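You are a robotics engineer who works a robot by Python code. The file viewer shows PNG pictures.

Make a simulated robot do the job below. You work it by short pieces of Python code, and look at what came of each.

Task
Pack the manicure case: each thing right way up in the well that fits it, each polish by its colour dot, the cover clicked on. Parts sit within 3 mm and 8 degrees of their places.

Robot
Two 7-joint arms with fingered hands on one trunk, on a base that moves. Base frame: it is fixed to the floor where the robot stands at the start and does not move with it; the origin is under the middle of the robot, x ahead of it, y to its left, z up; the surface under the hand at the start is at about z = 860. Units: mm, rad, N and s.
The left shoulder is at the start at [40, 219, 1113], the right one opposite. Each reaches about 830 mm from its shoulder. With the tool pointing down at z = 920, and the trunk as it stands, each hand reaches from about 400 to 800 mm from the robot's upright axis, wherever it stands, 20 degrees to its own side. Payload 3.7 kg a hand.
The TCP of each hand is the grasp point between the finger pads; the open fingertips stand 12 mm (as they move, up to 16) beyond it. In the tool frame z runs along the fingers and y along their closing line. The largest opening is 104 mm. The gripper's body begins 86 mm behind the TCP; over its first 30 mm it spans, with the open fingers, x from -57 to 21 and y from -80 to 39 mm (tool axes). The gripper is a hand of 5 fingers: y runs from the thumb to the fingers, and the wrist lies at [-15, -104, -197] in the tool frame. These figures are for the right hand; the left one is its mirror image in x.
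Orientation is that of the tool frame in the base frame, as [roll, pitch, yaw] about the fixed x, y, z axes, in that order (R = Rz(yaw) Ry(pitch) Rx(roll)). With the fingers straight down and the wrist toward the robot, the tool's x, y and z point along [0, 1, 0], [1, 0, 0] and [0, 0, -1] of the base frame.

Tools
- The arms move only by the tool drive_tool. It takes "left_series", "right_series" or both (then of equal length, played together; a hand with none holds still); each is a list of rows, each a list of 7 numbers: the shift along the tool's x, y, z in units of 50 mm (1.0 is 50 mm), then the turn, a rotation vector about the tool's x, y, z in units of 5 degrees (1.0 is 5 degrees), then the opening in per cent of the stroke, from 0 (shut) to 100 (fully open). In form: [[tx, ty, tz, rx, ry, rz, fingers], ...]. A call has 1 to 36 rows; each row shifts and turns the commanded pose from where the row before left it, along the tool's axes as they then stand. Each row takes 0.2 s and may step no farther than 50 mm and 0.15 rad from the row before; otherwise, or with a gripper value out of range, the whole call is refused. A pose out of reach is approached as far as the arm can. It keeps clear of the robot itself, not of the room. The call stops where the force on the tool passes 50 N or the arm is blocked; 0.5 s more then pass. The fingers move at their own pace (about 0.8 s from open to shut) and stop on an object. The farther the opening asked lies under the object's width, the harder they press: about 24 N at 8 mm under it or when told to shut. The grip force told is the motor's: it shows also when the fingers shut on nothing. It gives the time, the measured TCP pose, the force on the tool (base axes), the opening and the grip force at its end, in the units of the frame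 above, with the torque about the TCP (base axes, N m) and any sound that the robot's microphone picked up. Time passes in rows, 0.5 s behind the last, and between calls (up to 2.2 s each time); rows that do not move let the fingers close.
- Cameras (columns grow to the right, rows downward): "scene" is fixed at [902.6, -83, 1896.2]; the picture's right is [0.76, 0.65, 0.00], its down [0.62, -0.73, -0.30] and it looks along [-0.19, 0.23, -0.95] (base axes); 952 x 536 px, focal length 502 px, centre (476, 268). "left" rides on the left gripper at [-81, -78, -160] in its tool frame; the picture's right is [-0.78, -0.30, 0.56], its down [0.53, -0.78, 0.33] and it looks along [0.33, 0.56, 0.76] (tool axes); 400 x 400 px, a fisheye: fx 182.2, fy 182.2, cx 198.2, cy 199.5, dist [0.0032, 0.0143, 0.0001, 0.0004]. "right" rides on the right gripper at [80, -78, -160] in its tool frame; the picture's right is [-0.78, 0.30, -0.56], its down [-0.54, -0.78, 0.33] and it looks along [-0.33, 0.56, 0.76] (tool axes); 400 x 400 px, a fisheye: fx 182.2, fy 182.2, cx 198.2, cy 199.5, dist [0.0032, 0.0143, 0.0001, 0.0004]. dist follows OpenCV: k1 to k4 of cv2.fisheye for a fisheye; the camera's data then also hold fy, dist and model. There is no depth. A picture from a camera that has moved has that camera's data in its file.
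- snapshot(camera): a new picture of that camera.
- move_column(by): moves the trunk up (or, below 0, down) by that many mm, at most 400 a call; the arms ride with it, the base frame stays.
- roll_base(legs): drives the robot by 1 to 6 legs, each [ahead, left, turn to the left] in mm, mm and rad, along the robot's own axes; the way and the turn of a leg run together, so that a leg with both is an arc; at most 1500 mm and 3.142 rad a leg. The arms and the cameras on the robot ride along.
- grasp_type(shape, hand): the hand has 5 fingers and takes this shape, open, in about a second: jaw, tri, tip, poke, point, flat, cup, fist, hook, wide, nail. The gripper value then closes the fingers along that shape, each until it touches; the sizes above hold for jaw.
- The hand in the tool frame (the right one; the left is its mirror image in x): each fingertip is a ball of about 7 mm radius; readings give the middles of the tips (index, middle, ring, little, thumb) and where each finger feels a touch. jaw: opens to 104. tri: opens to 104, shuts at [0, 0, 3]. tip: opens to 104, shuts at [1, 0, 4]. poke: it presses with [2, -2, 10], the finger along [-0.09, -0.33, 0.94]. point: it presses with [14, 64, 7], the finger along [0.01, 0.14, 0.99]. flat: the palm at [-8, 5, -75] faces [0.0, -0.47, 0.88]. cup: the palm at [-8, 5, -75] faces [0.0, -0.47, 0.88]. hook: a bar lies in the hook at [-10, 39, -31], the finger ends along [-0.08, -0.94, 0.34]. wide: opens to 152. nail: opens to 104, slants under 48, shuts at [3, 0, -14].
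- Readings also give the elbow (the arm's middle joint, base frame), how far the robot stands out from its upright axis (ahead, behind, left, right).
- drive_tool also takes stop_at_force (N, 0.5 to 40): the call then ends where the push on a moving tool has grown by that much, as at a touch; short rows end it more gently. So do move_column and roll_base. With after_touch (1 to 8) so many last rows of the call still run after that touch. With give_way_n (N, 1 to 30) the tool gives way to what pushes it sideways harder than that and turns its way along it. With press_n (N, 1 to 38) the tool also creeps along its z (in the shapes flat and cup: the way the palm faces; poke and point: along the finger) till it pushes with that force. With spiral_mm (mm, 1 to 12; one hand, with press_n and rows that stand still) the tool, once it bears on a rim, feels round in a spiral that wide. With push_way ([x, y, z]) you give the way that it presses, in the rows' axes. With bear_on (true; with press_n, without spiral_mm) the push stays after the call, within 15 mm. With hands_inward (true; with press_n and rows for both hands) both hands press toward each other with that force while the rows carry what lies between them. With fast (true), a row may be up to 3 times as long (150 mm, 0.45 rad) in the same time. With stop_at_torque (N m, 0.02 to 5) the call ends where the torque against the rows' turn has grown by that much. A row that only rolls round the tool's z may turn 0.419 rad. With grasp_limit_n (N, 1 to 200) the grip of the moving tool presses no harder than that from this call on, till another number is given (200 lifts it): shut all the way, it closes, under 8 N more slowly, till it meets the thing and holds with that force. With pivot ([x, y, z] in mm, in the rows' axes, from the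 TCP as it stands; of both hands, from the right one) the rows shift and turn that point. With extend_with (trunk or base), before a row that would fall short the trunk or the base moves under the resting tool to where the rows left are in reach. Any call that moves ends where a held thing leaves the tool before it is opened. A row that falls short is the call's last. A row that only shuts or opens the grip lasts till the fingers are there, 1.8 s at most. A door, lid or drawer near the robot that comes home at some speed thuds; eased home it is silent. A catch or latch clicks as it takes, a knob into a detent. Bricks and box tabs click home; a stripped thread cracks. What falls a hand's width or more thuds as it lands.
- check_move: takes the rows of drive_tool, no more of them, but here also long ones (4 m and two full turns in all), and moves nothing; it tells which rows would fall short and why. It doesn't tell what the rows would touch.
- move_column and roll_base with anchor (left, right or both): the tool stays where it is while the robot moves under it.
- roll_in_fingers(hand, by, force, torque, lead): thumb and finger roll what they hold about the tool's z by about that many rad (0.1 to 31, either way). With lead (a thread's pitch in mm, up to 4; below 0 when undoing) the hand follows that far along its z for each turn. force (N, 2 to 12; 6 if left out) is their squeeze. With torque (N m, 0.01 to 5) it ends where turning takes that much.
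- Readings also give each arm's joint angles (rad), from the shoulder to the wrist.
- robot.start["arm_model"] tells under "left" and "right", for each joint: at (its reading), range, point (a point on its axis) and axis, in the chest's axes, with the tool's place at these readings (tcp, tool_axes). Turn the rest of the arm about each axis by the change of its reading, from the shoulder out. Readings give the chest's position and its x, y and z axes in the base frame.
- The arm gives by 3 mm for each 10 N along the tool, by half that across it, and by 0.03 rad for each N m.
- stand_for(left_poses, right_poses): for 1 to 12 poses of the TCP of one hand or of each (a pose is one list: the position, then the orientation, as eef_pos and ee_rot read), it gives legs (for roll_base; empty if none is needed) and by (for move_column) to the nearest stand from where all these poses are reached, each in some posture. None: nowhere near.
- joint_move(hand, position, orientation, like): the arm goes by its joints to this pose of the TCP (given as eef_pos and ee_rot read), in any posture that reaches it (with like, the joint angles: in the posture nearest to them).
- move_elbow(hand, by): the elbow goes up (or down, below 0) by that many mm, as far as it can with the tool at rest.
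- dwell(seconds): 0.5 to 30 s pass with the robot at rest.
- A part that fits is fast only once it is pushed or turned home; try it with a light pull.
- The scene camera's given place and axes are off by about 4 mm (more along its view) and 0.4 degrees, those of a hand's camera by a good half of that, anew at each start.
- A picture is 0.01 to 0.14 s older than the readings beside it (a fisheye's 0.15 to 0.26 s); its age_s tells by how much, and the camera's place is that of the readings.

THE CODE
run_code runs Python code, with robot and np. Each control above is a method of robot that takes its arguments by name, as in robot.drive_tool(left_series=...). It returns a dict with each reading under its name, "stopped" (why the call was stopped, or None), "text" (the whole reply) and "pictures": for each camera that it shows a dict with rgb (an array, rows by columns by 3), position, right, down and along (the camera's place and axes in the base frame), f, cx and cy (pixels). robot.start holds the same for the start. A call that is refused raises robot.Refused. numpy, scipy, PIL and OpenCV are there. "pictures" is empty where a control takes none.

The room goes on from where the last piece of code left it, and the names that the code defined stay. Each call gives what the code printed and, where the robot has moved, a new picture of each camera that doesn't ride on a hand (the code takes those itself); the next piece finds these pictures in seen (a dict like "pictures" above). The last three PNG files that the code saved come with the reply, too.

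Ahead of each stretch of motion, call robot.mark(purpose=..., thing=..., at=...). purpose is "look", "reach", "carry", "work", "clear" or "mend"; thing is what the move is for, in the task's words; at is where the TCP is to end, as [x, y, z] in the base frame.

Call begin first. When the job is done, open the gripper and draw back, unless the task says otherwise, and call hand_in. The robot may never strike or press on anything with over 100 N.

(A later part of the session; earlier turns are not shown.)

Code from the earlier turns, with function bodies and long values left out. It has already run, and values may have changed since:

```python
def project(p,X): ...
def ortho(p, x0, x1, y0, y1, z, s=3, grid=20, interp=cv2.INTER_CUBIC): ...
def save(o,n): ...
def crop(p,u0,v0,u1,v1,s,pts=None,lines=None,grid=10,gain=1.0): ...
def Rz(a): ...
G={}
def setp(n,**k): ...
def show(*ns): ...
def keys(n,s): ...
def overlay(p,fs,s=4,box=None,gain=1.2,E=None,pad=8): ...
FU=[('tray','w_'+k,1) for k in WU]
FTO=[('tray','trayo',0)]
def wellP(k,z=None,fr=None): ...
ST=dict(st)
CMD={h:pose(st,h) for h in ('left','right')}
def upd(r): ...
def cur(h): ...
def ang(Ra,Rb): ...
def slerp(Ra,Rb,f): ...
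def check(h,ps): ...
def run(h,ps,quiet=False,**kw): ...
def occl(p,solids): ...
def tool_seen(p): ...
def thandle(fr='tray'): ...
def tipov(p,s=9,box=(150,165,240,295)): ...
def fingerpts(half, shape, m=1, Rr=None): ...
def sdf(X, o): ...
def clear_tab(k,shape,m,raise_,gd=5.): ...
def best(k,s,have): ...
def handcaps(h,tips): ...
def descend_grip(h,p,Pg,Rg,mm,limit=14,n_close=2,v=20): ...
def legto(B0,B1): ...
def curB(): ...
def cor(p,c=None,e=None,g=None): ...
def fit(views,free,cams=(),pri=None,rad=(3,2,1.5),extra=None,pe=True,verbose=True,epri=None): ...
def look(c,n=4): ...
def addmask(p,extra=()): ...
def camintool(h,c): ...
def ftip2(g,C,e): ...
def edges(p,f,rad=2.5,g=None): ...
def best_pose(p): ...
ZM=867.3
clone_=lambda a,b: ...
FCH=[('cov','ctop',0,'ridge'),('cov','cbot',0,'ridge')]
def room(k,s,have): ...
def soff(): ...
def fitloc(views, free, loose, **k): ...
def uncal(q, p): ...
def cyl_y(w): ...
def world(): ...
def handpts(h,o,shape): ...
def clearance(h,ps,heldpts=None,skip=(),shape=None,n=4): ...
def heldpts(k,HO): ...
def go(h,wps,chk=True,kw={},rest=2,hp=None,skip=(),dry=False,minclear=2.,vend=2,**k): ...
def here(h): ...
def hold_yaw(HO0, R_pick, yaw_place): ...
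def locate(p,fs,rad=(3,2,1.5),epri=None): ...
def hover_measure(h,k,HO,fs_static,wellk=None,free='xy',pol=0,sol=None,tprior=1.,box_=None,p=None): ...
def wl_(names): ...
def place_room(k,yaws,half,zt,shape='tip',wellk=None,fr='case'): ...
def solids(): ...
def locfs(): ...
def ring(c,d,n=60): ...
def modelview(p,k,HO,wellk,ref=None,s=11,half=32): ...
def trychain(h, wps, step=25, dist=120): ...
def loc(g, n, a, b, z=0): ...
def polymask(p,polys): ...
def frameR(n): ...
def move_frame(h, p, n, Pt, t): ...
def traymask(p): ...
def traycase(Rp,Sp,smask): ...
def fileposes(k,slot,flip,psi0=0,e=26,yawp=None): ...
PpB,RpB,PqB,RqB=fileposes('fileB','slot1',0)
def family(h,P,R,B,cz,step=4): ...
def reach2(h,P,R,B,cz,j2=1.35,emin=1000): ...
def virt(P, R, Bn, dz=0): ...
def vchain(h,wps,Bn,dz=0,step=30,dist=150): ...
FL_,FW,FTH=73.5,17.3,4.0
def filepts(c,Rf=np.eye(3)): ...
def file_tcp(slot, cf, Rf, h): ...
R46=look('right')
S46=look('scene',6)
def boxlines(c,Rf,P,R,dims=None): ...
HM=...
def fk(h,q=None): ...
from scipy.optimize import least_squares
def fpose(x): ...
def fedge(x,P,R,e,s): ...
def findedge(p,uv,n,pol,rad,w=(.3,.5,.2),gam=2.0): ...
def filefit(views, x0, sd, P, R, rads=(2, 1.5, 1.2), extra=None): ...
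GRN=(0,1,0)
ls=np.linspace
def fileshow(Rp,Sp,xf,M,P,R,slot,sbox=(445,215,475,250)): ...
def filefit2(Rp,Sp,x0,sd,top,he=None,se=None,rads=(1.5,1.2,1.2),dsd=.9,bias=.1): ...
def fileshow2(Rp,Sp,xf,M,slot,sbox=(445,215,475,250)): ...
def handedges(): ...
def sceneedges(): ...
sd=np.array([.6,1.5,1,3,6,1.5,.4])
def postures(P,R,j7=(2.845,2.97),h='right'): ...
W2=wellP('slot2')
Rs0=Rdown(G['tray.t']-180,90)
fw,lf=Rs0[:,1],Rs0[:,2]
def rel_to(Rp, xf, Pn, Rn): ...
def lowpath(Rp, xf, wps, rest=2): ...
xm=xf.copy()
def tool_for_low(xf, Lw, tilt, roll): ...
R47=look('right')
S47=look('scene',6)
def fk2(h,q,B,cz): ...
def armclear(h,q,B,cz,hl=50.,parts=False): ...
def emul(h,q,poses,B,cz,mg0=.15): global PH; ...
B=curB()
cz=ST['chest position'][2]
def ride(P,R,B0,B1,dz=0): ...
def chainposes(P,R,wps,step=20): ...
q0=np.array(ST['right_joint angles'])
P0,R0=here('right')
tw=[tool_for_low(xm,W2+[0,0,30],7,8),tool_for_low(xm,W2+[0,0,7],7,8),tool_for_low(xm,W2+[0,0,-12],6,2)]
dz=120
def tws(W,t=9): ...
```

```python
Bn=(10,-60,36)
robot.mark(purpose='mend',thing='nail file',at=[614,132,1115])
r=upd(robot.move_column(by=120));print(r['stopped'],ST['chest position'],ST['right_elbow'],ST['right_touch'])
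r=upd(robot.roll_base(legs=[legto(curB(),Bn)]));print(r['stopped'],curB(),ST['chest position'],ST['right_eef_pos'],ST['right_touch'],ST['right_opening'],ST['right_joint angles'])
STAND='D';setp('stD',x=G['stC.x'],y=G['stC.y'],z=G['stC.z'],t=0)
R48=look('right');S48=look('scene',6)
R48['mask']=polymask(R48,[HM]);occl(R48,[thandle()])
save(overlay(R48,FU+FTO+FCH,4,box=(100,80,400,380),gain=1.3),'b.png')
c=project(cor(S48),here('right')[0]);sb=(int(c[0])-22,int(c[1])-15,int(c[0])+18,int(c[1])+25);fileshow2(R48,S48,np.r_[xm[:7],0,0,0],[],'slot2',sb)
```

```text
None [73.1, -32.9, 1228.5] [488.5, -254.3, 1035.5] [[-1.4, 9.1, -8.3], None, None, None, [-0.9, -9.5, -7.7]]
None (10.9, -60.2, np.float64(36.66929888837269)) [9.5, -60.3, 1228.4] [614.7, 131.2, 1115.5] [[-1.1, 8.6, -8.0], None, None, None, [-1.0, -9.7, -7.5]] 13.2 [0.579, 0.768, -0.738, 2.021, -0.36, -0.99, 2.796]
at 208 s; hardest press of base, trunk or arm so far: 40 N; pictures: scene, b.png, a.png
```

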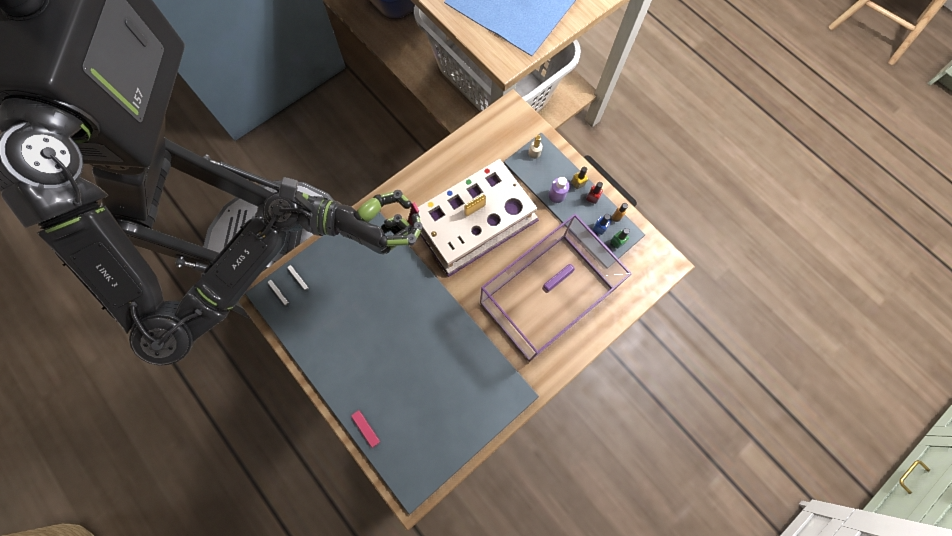

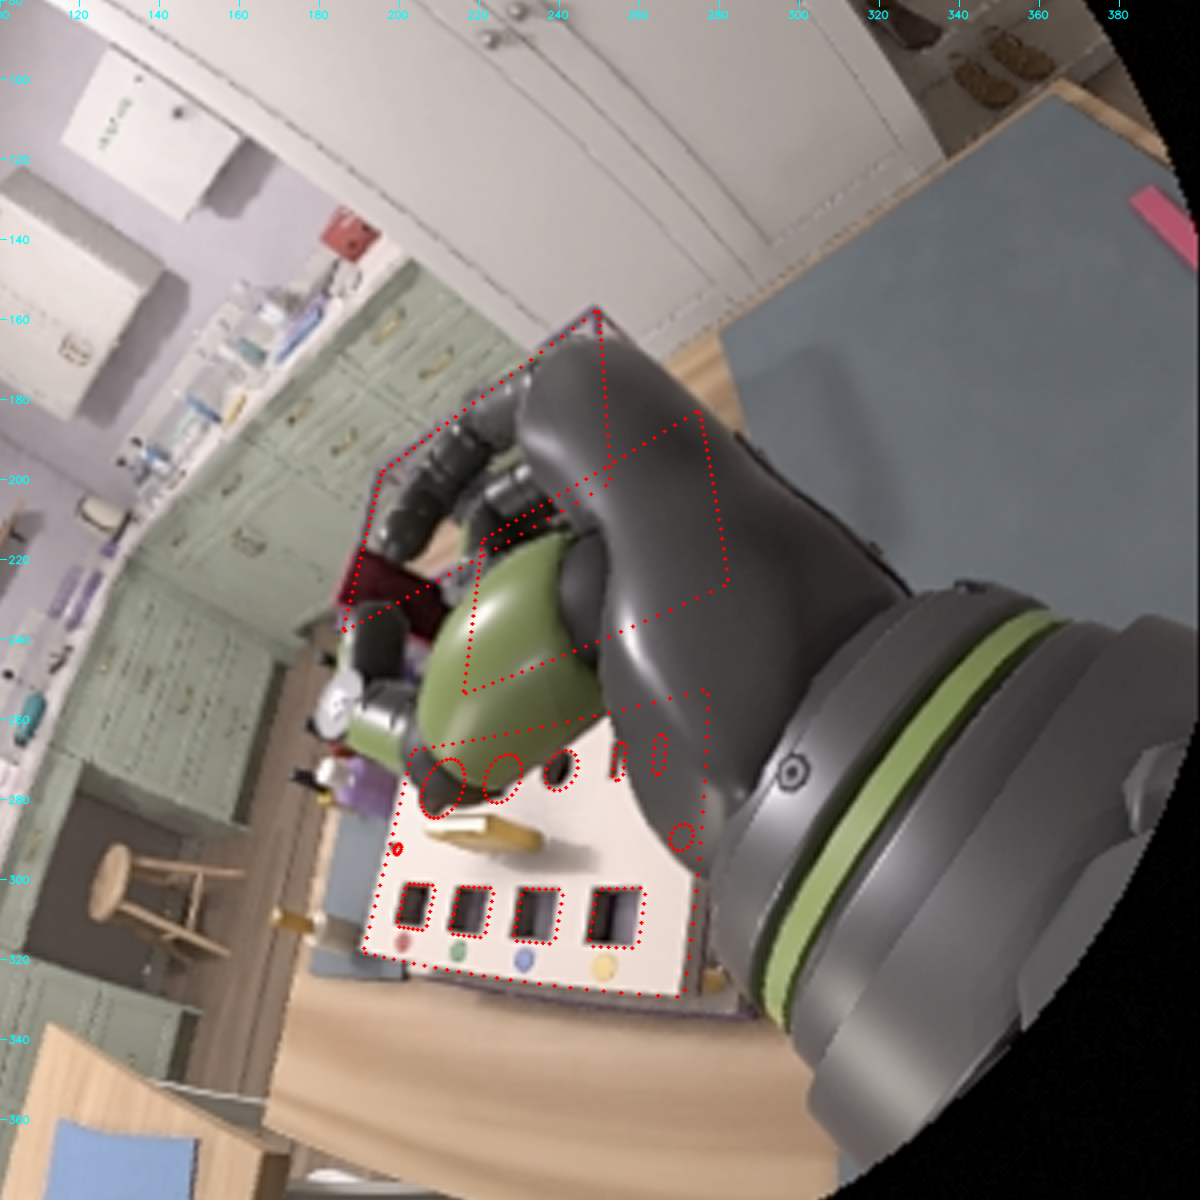

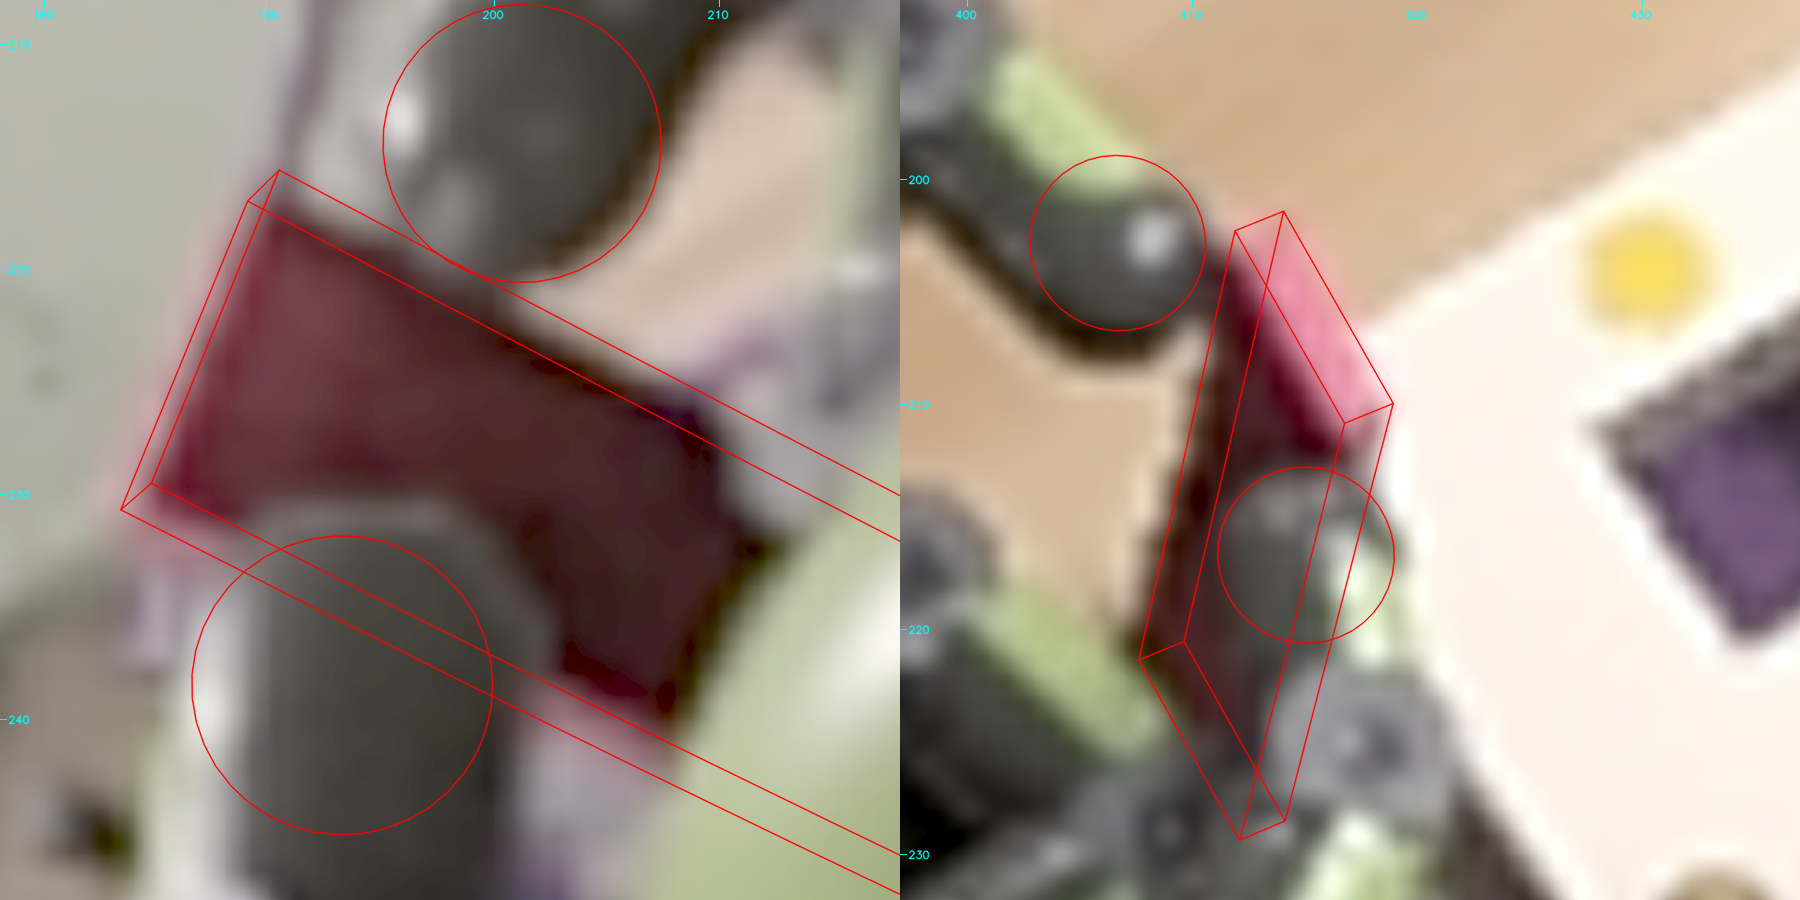

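```python
R48['e']=np.zeros(6);fit([(R48,FU+FTO)],keys('stD','xyz'),pri={'stD.z':(0.6,1),'stD.x':(0,2),'stD.y':(1,2)},rad=(3,2,1.5));show('stD')
RAILS=[(440,-85,880,-9.6,10,64),(432,-135,880,-9.6,10,64)]
def armclear(h,q,B,cz,hl=50.,parts=False):
    pts,axs=fk2(h,q,B,cz);O=[(707,145,861,-9.6,792,590),(707,145,ZM,-9.6,768,566)]+RAILS+[o for k,o in world().items() if k in('tray','thandle','cover','chandle') or k.endswith('cap')]
    tb=lambda X:np.min([sdf(X,o) for o in O],0)
    def cylp(c,a,r,l):
        u=np.cross(a,[.3,.5,.8]);u/=np.linalg.norm(u);v=np.cross(a,u);t=np.linspace(0,6.283,36)[:,None];return np.vstack([c+s*l*a+r*(np.cos(t)*u+np.sin(t)*v) for s in(-1,0,1)])
    d1=tb(cylp(pts[3],axs[3],50,hl)).min();X=pts[5]+np.linspace(.15,1.35,20)[:,None]*(pts[4]-pts[5]);d2=tb(X).min()-44;d3=tb(cylp(pts[5],axs[5],34,46)).min()
    return np.array([d1,d2,d3]).round() if parts else min(d1,d2,d3)
def armcheck(h,ps,need=15,show_=False):
    B=curB();cz=ST['chest position'][2];qs=emul(h,ST[h+'_joint angles'],[x[:2] for x in ps],B,cz)
    if qs is None: print('arm model: out of reach');return None
    cl=np.array([armclear(h,q,B,cz,parts=True) for q in qs]);print('arm clearance (elbow, forearm, wrist)',cl.min(0),'end',qs[-1].round(2),'elbow',fk2(h,qs[-1],B,cz)[0][3].round(),'jump %.2f'%np.abs(np.diff([ST[h+'_joint angles']]+qs,axis=0)).max())
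    if show_:
        for q,c in zip(qs,cl): print(q.round(2),c)
    if cl.min()<need: raise RuntimeError('arm clearance')
    return qs
xm=np.r_[xm[:7],0,0,0]
Ph,Rh=tool_for_low(xm,W2+[0,0,10]-fw,11.5,20)
wH=[(Ph+[0,0,22],Rh),(Ph,Rh)]
ps=go('right',wH,hp=filepts(*fpose(xm)),dry=True,blend=15,v=30,w=.1)
fin=[tool_for_low(xm,W2+[0,0,h_],11.5,r_) for h_,r_ in((4,14),(0,8),(-6,4),(-12,2))];fin.append((fin[-1][0]-lf*12,fin[-1][1]));fin.append((fin[-1][0]-lf*45+[0,0,15],fin[-1][1]))
qs=armcheck('right',ps+[(P-soff(),R) for P,R in fin],show_=True,need=-99)
```

```text
fit [('right', 177, 0.26)]
stD x=-1.1(0.8) y=-0.0(0.8) z=-0.1(0.8) t=0.0(0.0)
rows 10 clearance [('held-tray', (6.7, 7)), ('tray', (11.1, 7)), ('held-bristles', (30.4, 9)), ('post1', (30.6, 7)), ('bristles', (36.9, 7)), ('post7', (39.5, 9))]
arm clearance (elbow, forearm, wrist) [39. 19. 39.] end [ 0.29  0.43 -0.41  1.6  -0.75 -0.43  2.81] elbow [ 330. -253.  955.] jump 0.19
[ 0.57  0.76 -0.74  2.   -0.36 -0.98  2.81] [126. 134. 177.]
[ 0.58  0.73 -0.75  1.95 -0.36 -0.96  2.83] [118. 127. 172.]
[ 0.58  0.68 -0.74  1.85 -0.35 -0.91  2.85] [104. 113. 158.]
[ 0.58  0.61 -0.71  1.75 -0.34 -0.85  2.85] [ 87.  98. 143.]
[ 0.58  0.54 -0.68  1.64 -0.33 -0.78  2.85] [ 74.  85. 128.]
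[ 0.59  0.48 -0.65  1.53 -0.32 -0.72  2.84] [ 64.  74. 110.]
[ 0.57  0.44 -0.63  1.48 -0.35 -0.67  2.85] [56. 64. 97.]
[ 0.55  0.43 -0.61  1.46 -0.37 -0.65  2.85] [52. 59. 90.]
[ 0.55  0.43 -0.61  1.46 -0.37 -0.65  2.85] [52. 59. 90.]
[ 0.55  0.43 -0.61  1.46 -0.37 -0.65  2.85] [52. 59. 90.]
[ 0.51  0.4  -0.58  1.44 -0.52 -0.58  2.85] [43. 47. 74.]
[ 0.47  0.35 -0.52  1.41 -0.68 -0.49  2.85] [39. 36. 60.]
[ 0.43  0.3  -0.45  1.39 -0.82 -0.41  2.85] [42. 25. 48.]
[ 0.41  0.26 -0.39  1.36 -0.91 -0.35  2.85] [43. 20. 39.]
[ 0.38  0.29 -0.39  1.41 -0.89 -0.36  2.84] [44. 19. 39.]
[ 0.29  0.43 -0.41  1.6  -0.75 -0.43  2.81] [45. 31. 53.]
at 208 s; hardest press of base, trunk or arm so far: 40 N; pictures: scene
```

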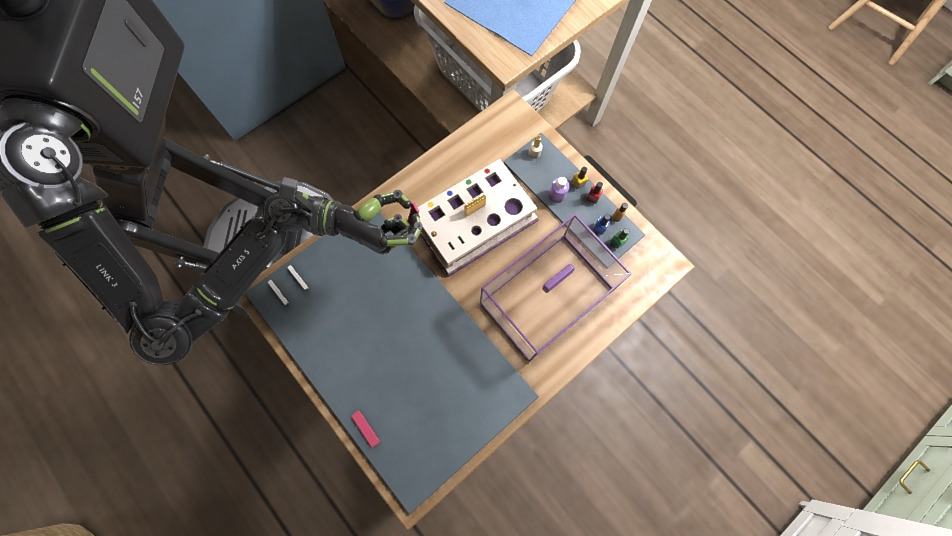

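```python
robot.mark(purpose='carry',thing='nail file',at=[657,194,974])
r=go('right',wH,hp=filepts(*fpose(xm)),blend=15,v=30,w=.1);print(ST['right_joint angles'],ST['right_elbow'],ST['chest position'])
R49=look('right');S49=look('scene',6)
R49['mask']=polymask(R49,[HM]);occl(R49,[thandle()]);R49['e']=locate(R49,FU+FTO+FCH)['e'];print(R49['e'].round(1),tool_seen(R49)[0],here('right')[0])
sb=(448,222,483,257);fileshow2(R49,S49,xm,[],'slot2',sb);save(overlay(R49,FU+FTO+FCH,4,box=(100,80,400,380),gain=1.3),'b.png');save(crop(cor(S49),*sb,26,gain=1.4),'c.png')
```

```text
rows 10 clearance [('held-tray', (6.7, 7)), ('tray', (11.1, 7)), ('held-bristles', (30.4, 9)), ('post1', (30.6, 7)), ('bristles', (36.9, 7)), ('post7', (39.5, 9))]
right t=210.1 P [680.5 200.2 991.5] yaw -21.1 err [-0.9  1.   0. ] [-0.06  0.1   0.1 ] F [-0.3, 0.3, -0.6] open 13.2 grip 4.9 | stopped: None
    left_mean force: [0.45, -0.33, 0.39]
    right_mean force: [0.18, 0.44, 0.25]
    right_touch: [[-0.5, 8.6, -8.1], -, -, -, [-1.0, -9.3, -8.2]]
    right joints allow a turn about the tool's z of: [2.793, -0.349]
    hardest press of base, trunk or arm so far: 40 N
    stops so far: 1
[0.48, 0.291, -0.407, 1.459, -0.33, -0.593, 2.585] [346.8, -189.7, 966.9] [11.9, -59.2, 1228.3]
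[-1.5  2.1 -0.6 -0.5  0.8 -0.6] [680.22081014 199.41453968 992.0295499 ] [679.40934592 200.17681776 991.4378649 ]
at 210 s; hardest press of base, trunk or arm so far: 40 N; pictures: scene, a.png, b.png, c.png
```

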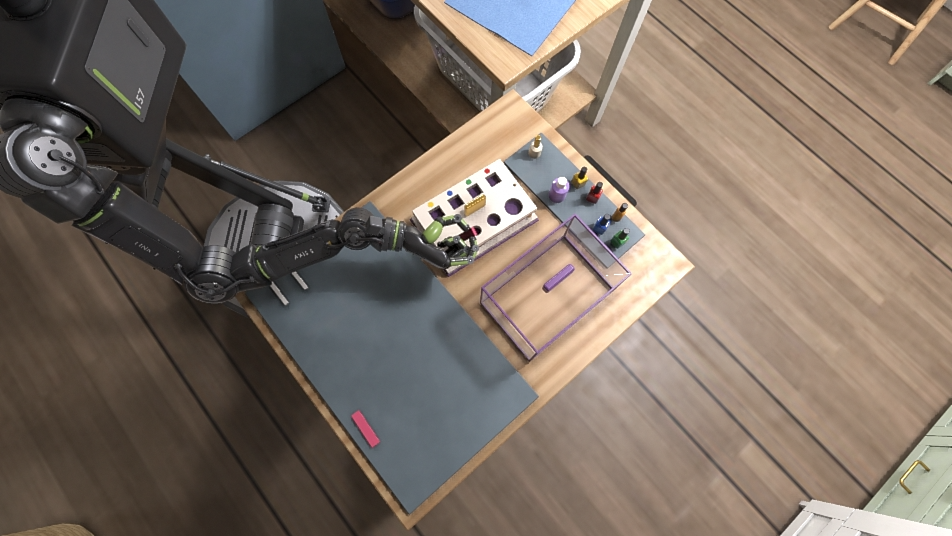

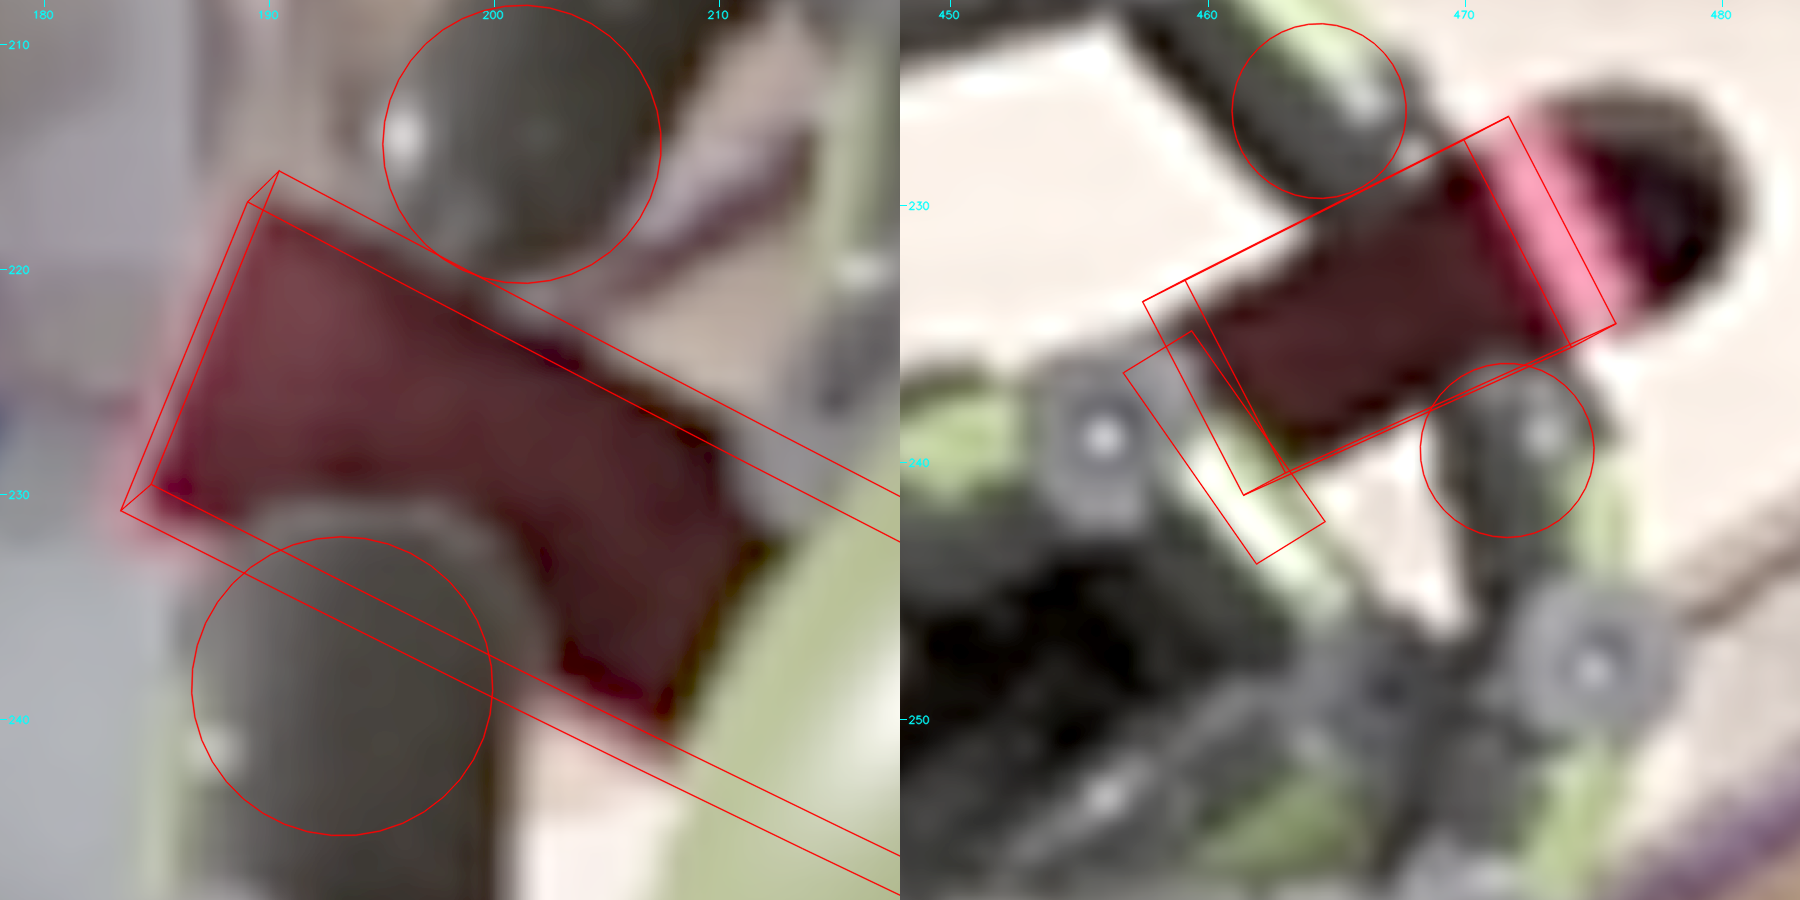

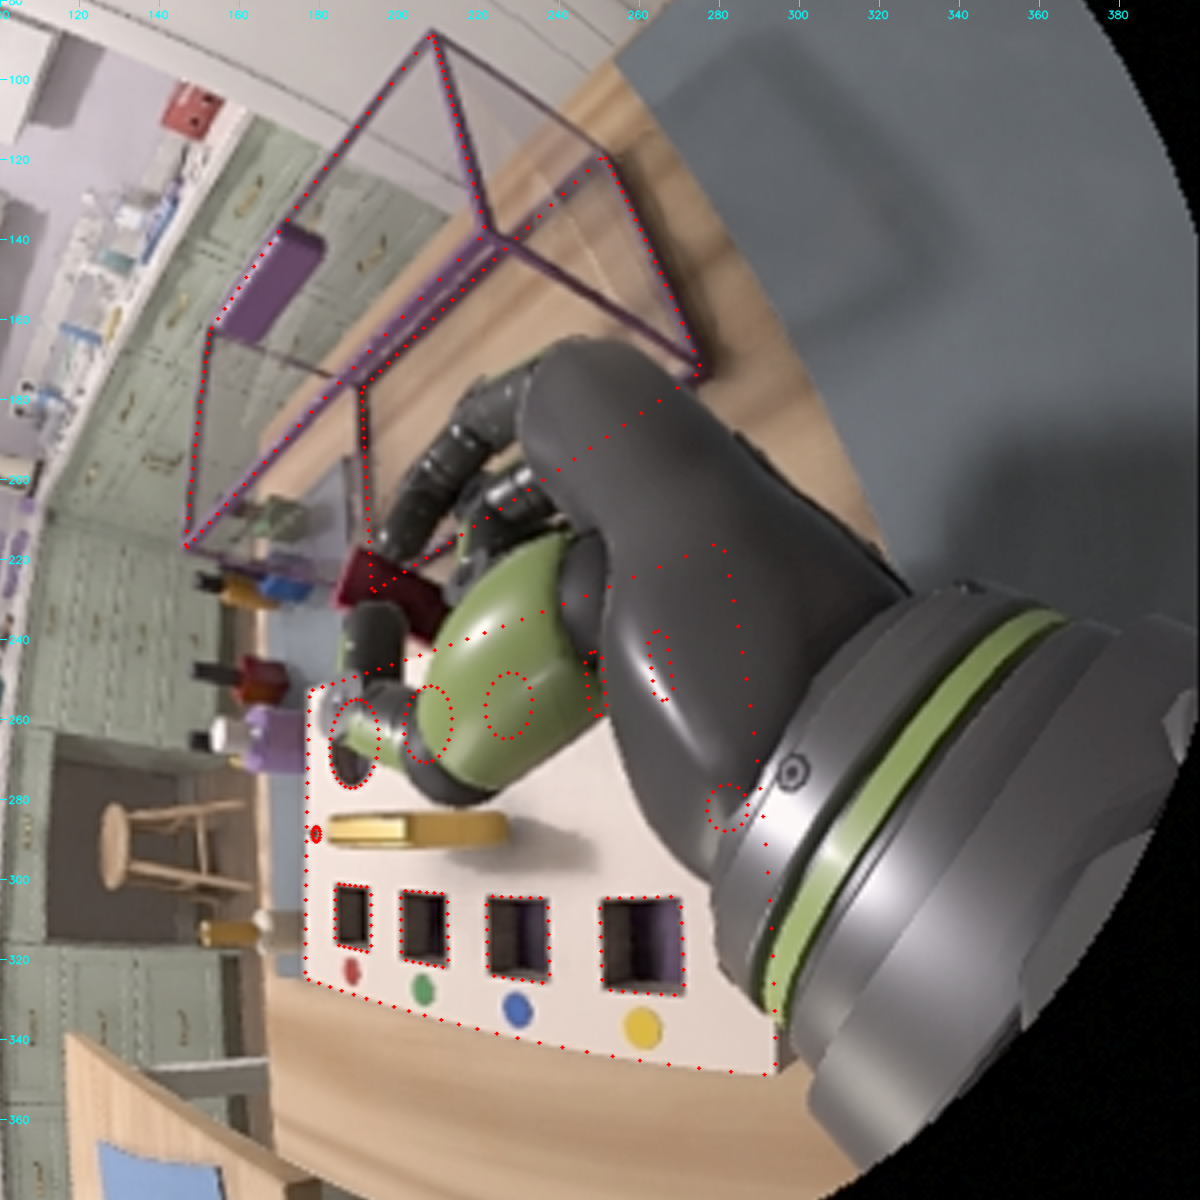

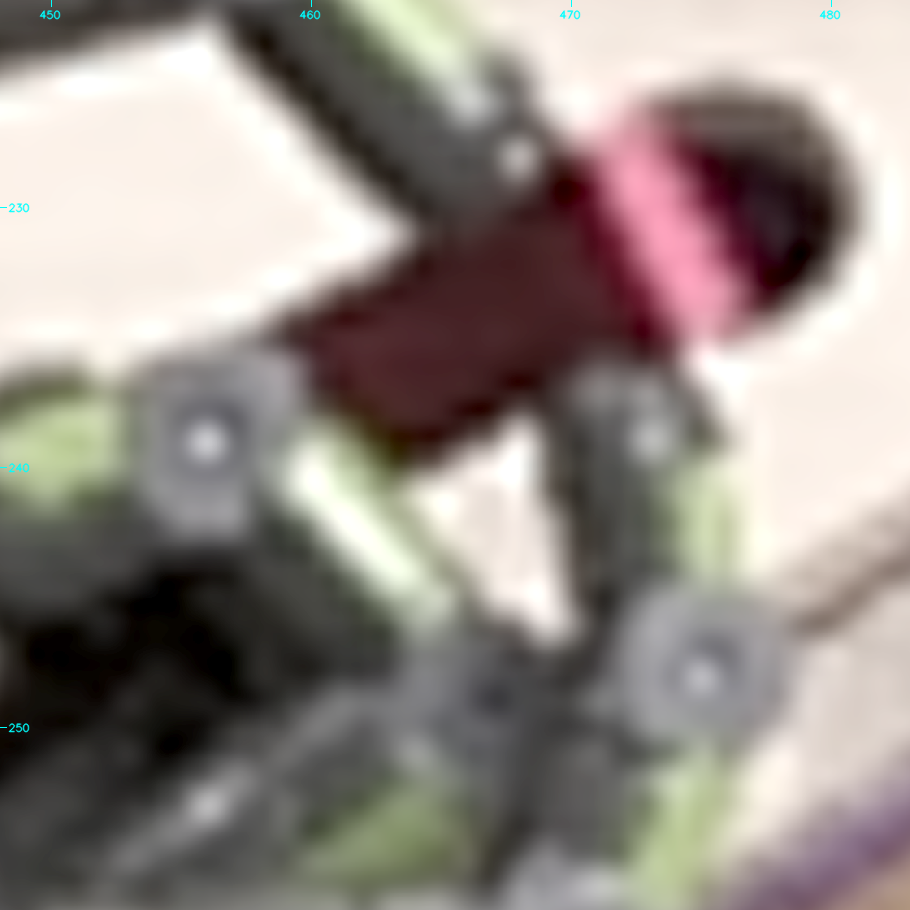

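```python
RED=(1,0,0)
EM=((1,-1,-1),(-1,-1,-1));EP=((1,1,-1),(-1,1,-1));TZp=((1,-1,1),(1,1,1));TZm=((1,-1,-1),(1,1,-1));TYm=((1,-1,-1),(1,-1,1));TYp=((1,1,-1),(1,1,1))
def jointfit(V,x0,sd,rads=(1.5,1.2,1.2),dsd=.7,gam=1.3,verbose=True):
    # V: (hand picture, scene picture, hand edges, scene edges); one in-hand pose, a shift per pair, an edge bias per camera
    n=len(V);x=np.r_[x0[:7],0,0,np.zeros(3*n)];x00=x.copy();sd=np.r_[sd,.3,.3,[dsd]*(3*n)];T=[tool_seen(v[0]) for v in V]
    PP=lambda y,i,q:T[i][0]+(y[9+3*i:12+3*i] if q['cam']=='scene' else 0)
    for rad in rads:
        M=[]
        for i,(Rp,Sp,he,se) in enumerate(V):
            R=T[i][1]
            for p,es in((Rp,he),(Sp,se)):
                q=cor(p)
                for e,s,out,pol,w,sig in es:
                    X=fedge(x,PP(x,i,q),R,e,s);uv=project(q,X);t=project(q,fedge(x,PP(x,i,q),R,e,np.array(s)+.01))-uv;t/=np.linalg.norm(t,axis=1)[:,None];nn=np.c_[-t[:,1],t[:,0]]
                    nn*=np.sign(np.sum((project(q,X+R@fpose(x)[1]@np.array(out,float))-uv)*nn,1))[:,None]
                    m,st=findedge(p,uv,nn,pol,rad,w,gam=gam);ok=st>.01
                    if ok.any(): M.append((i,q,e,np.array(s)[ok],m[ok],nn[ok],sig,pol))
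        res=lambda y,i,q,e,s,m,nn,sig,pol:np.sum((project(q,fedge(y,PP(y,i,q),T[i][1],e,s))-m)*nn,1)+pol*y[7 if q['cam']=='scene' else 8]
        o=least_squares(lambda y:np.concatenate([res(y,*m)/m[6] for m in M]+[(y-x00)/sd]),x,loss='soft_l1');x=o.x
    endp=lambda y:T[-1][0]+y[-3:]+T[-1][1]@(fpose(y)[0]+fpose(y)[1]@[-FL_/2,0,0]);C=np.linalg.inv(o.jac.T@o.jac);J=np.stack([(endp(x+np.eye(len(x))[i]*1e-3)-endp(x))/1e-3 for i in range(len(x))],1)
    print('x',x[:9].round(2),'sd',np.sqrt(np.diag(C))[:9].round(2),'shifts',x[9:].round(1),'\nlower end',endp(x).round(2),'sd (up,fwd,left)',np.sqrt(np.diag(Rs0.T@J@C@J.T@Rs0)).round(2))
    if verbose:
        for m in M: print('  ',m[0],m[1]['cam'],m[2],res(x,*m).round(2))
    return np.r_[x[:7],x[-3:]],endp(x),[(q,e,s,m,nn,sig) for i,q,e,s,m,nn,sig,pol in M if i==n-1]
def se_side(s0,s1,bg=1): return [(EM,ls(s0,s1,6),(0,0,-1),1,GRN,.25),(TZp,ls(.2,.8,4),(0,0,1),1,GRN,.35),(TZm,ls(.3,.8,4),(0,0,1),1,RED,.35)]+([(TYm,[.7],(0,-1,0),1,GRN,.3)] if bg else [])
se49=[(EM,ls(.6,.88,5),(0,-1,0),1,GRN,.25),(EP,ls(.58,.74,3),(0,1,0),1,GRN,.25),(TZp,ls(.35,.85,4),(0,0,1),-1,RED,.3),(TZm,ls(.25,.8,4),(0,0,1),1,RED,.3),(TYm,[.6],(0,-1,0),1,GRN,.35),(TYp,[.6],(0,1,0),1,GRN,.35)]
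he=lambda:[(e,s,o,p,w,sig*1.8) for e,s,o,p,w,sig in handedges() if len(s)>2]
R48['e']=locate(R48,FU+FTO)['e']
V=[(R46,S46,he(),se_side(.42,.85)),(R47,S47,he(),se_side(.38,.8)),(R48,S48,[],se_side(.4,.88,0)),(R49,S49,he(),se49)]
for gam in(1.0,2.0): xj,low,M=jointfit(V,xm,sd,gam=gam,verbose=False);print('to go (up,fwd,left)',Rs0.T@(W2-low))
xj,low,M=jointfit(V,xm,sd);print('to go (up,fwd,left)',Rs0.T@(W2-low));fileshow2(R49,S49,xj,M,'slot2',sb)
```

```text
x [  0.23  -7.18  11.1    0.83 -13.19   0.86   4.34  -0.3   -0.21] sd [0.26 0.43 0.38 1.64 0.73 0.6  0.23 0.07 0.16] shifts [ 0.6 -1.1 -0.3  0.3 -0.1 -0.1 -0.4  0.   0.1  0.6  0.  -0.1] 
lower end [654.44 185.13 934.97] sd (up,fwd,left) [0.77 0.37 0.91]
to go (up,fwd,left) [-10.71050705  -0.03996839   1.03188705]
x [  0.18  -7.13  10.88   0.62 -13.28   0.93   4.35  -0.08   0.12] sd [0.26 0.43 0.38 1.61 0.75 0.59 0.23 0.07 0.15] shifts [ 0.7 -1.1 -0.4  0.3 -0.1 -0.1 -0.3  0.   0.1  0.7 -0.  -0.1] 
lower end [654.29 185.04 934.81] sd (up,fwd,left) [0.78 0.37 0.93]
to go (up,fwd,left) [-10.5540996    0.07302127   1.16281649]
x [  0.21  -7.16  11.01   0.71 -13.24   0.89   4.37  -0.21  -0.08] sd [0.26 0.43 0.38 1.63 0.73 0.6  0.23 0.07 0.15] shifts [ 0.7 -1.1 -0.4  0.3 -0.1 -0.1 -0.3  0.   0.1  0.7 -0.  -0.1] 
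lower end [654.38 185.08 934.91] sd (up,fwd,left) [0.78 0.37 0.91]
   0 right ((1, 1, -1), (-1, 1, -1)) [-0.05 -0.02 -0.1  -0.03  0.14  0.05]
   0 right ((1, -1, 1), (-1, -1, 1)) [-0.05 -0.13 -0.21]
   0 right ((1, -1, -1), (1, 1, -1)) [0.26 0.22 0.2  0.02 0.24]
   0 scene ((1, -1, -1), (-1, -1, -1)) [ 0.01 -0.12  0.12 -0.02  0.21 -0.02]
   0 scene ((1, -1, 1), (1, 1, 1)) [-0.04 -0.06 -0.04  0.17]
   0 scene ((1, -1, -1), (1, 1, -1)) [0.06 0.12 0.12 0.05]
   0 scene ((1, -1, -1), (1, -1, 1)) [0.09]
   1 right ((1, 1, -1), (-1, 1, -1)) [-0.04  0.08  0.04 -0.04  0.02  0.04]
   1 right ((1, -1, 1), (-1, -1, 1)) [-0.01  0.1   0.07]
   1 right ((1, -1, -1), (1, 1, -1)) [ 0.18 -0.11  0.07  0.13  0.21]
   1 scene ((1, -1, -1), (-1, -1, -1)) [ 0.05  0.07  0.04 -0.04 -0.01  0.01]
   1 scene ((1, -1, 1), (1, 1, 1)) [-0.13 -0.05  0.01  0.11]
   1 scene ((1, -1, -1), (1, 1, -1)) [0.03 0.08 0.05 0.02]
   1 scene ((1, -1, -1), (1, -1, 1)) [-0.02]
   2 scene ((1, -1, -1), (-1, -1, -1)) [ 0.03  0.13  0.04 -0.2   0.04 -0.22]
   2 scene ((1, -1, 1), (1, 1, 1)) [ 0.13  0.15  0.03 -0.1 ]
   2 scene ((1, -1, -1), (1, 1, -1)) [-0.15 -0.05 -0.04 -0.07]
   3 right ((1, 1, -1), (-1, 1, -1)) [ 0.31  0.08 -0.08  0.2   0.07  0.07]
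   3 right ((1, -1, 1), (-1, -1, 1)) [ 0.17  0.03 -0.22]
   3 right ((1, -1, -1), (1, 1, -1)) [ 0.02 -0.33 -0.57 -0.64 -0.46]
   3 scene ((1, -1, -1), (-1, -1, -1)) [-0.02 -0.02 -0.07 -0.02 -0.07]
   3 scene ((1, 1, -1), (-1, 1, -1)) [-0.11 -0.06 -0.17]
   3 scene ((1, -1, 1), (1, 1, 1)) [-0.17 -0.13 -0.05 -0.13]
   3 scene ((1, -1, -1), (1, 1, -1)) [0.07 0.06 0.12 0.13]
   3 scene ((1, -1, -1), (1, -1, 1)) [-0.58]
   3 scene ((1, 1, -1), (1, 1, 1)) [-0.72]
to go (up,fwd,left) [-1.06524045e+01  6.31508438e-04  1.10340653e+00]
at 210 s; hardest press of base, trunk or arm so far: 40 N; pictures: a.png
```

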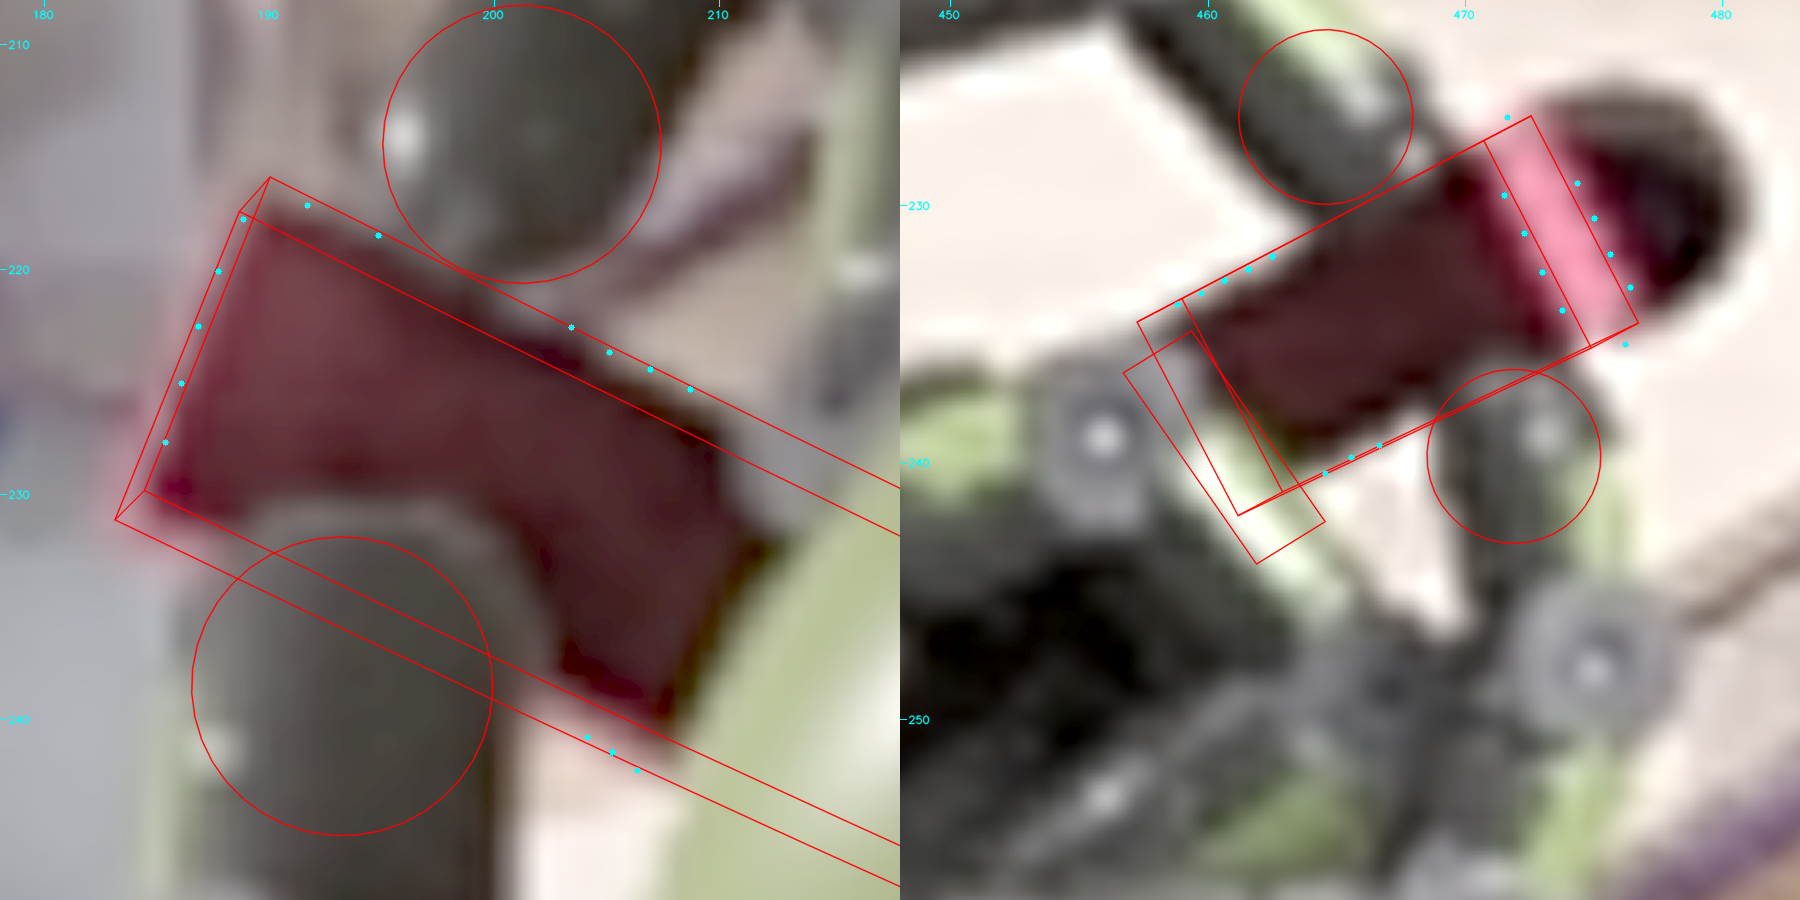

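```python
UP=np.array([0,0,1.])
wl=[(W2+UP*h_+fw*f_+lf*l_,13,r_) for h_,f_,l_,r_ in((8.5,-.3,-.3,17.5),(5.5,-.4,.2,14.5),(3,-.3,.3,12),(1,-.1,.1,9.5),(-1,-.1,-.2,7.5),(-2.8,-.2,-.6,6.5),(-4,-.3,-.9,6))]
ps=lowpath(R49,xj,wl,rest=1);CMD['right']=cur('right')
print(clearance('right',ps),check('right',ps).split('\n')[0]);armcheck('right',ps)
r=run('right',ps,stop_at_force=1.5);print(ST['right_joint angles'],ST['right_elbow'])
R50=look('right');S50=look('scene',6)
R50['mask']=polymask(R50,[HM]);occl(R50,[thandle()]);R50['e']=locate(R50,FU+FTO+FCH)['e'];print(R50['e'].round(1),tool_seen(R50)[0],here('right')[0])
def lowend(Rp,x): P,R=tool_seen(Rp);return P+x[7:]+R@(fpose(x)[0]+fpose(x)[1]@[-FL_/2,0,0])
print('lower end by model (up,fwd,left)',Rs0.T@(lowend(R50,xj)-W2))
sb=(445,218,480,253);fileshow2(R50,S50,xj,[],'slot2',sb);save(np.hstack([crop(cor(p),178,208,218,248,20,gain=2) for p in(R49,R50)]),'b.png')
```

```text
[('tray', (2.1, 6)), ('post1', (21.4, 6)), ('post7', (26.8, 6)), ('bristles', (27.3, 6)), ('thandle', (31.7, 6)), ('post4', (37.6, 7))] every row is in reach
arm clearance (elbow, forearm, wrist) [43. 24. 49.] end [ 0.4   0.21 -0.32  1.4  -0.69 -0.36  2.63] elbow [ 320. -177.  949.] jump 0.08
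right t=211.9 P [669.3 205.2 983.5] yaw -18.7 err [3.3 0.6 3.1] [ 0.39  1.15 -0.41] F [-0.1, 0.5, 0.5] open 13.5 grip 4.8 | stopped: stopped in row 7 (right hand): the force on the tool changed by as much as was asked; the commanded pose now lies on the row's line, as far along as the tool got
    right_touch: [[-1.3, 8.1, -7.3], -, -, -, [-1.0, -9.9, -8.4]]
    right joints allow a turn about the tool's z of: [2.967, -0.175]
    hardest press of base, trunk or arm so far: 40 N
    stops so far: 1
    stopped in row 7 (right hand): the force on the tool changed by as much as was asked; the commanded pose now lies on the row's line, as far along as the tool got
[0.407, 0.185, -0.291, 1.401, -0.607, -0.37, 2.534] [320.0, -170.7, 950.0]
[-0.1  2.4 -1.4 -0.9 -0.1 -0.3] [668.97890697 204.71604999 983.65162525] [668.20934592 205.17681776 983.4378649 ]
lower end by model (up,fwd,left) [-1.05276875  0.99587317  0.78510432]
at 212 s; hardest press of base, trunk or arm so far: 40 N; pictures: scene, a.png, b.png
```

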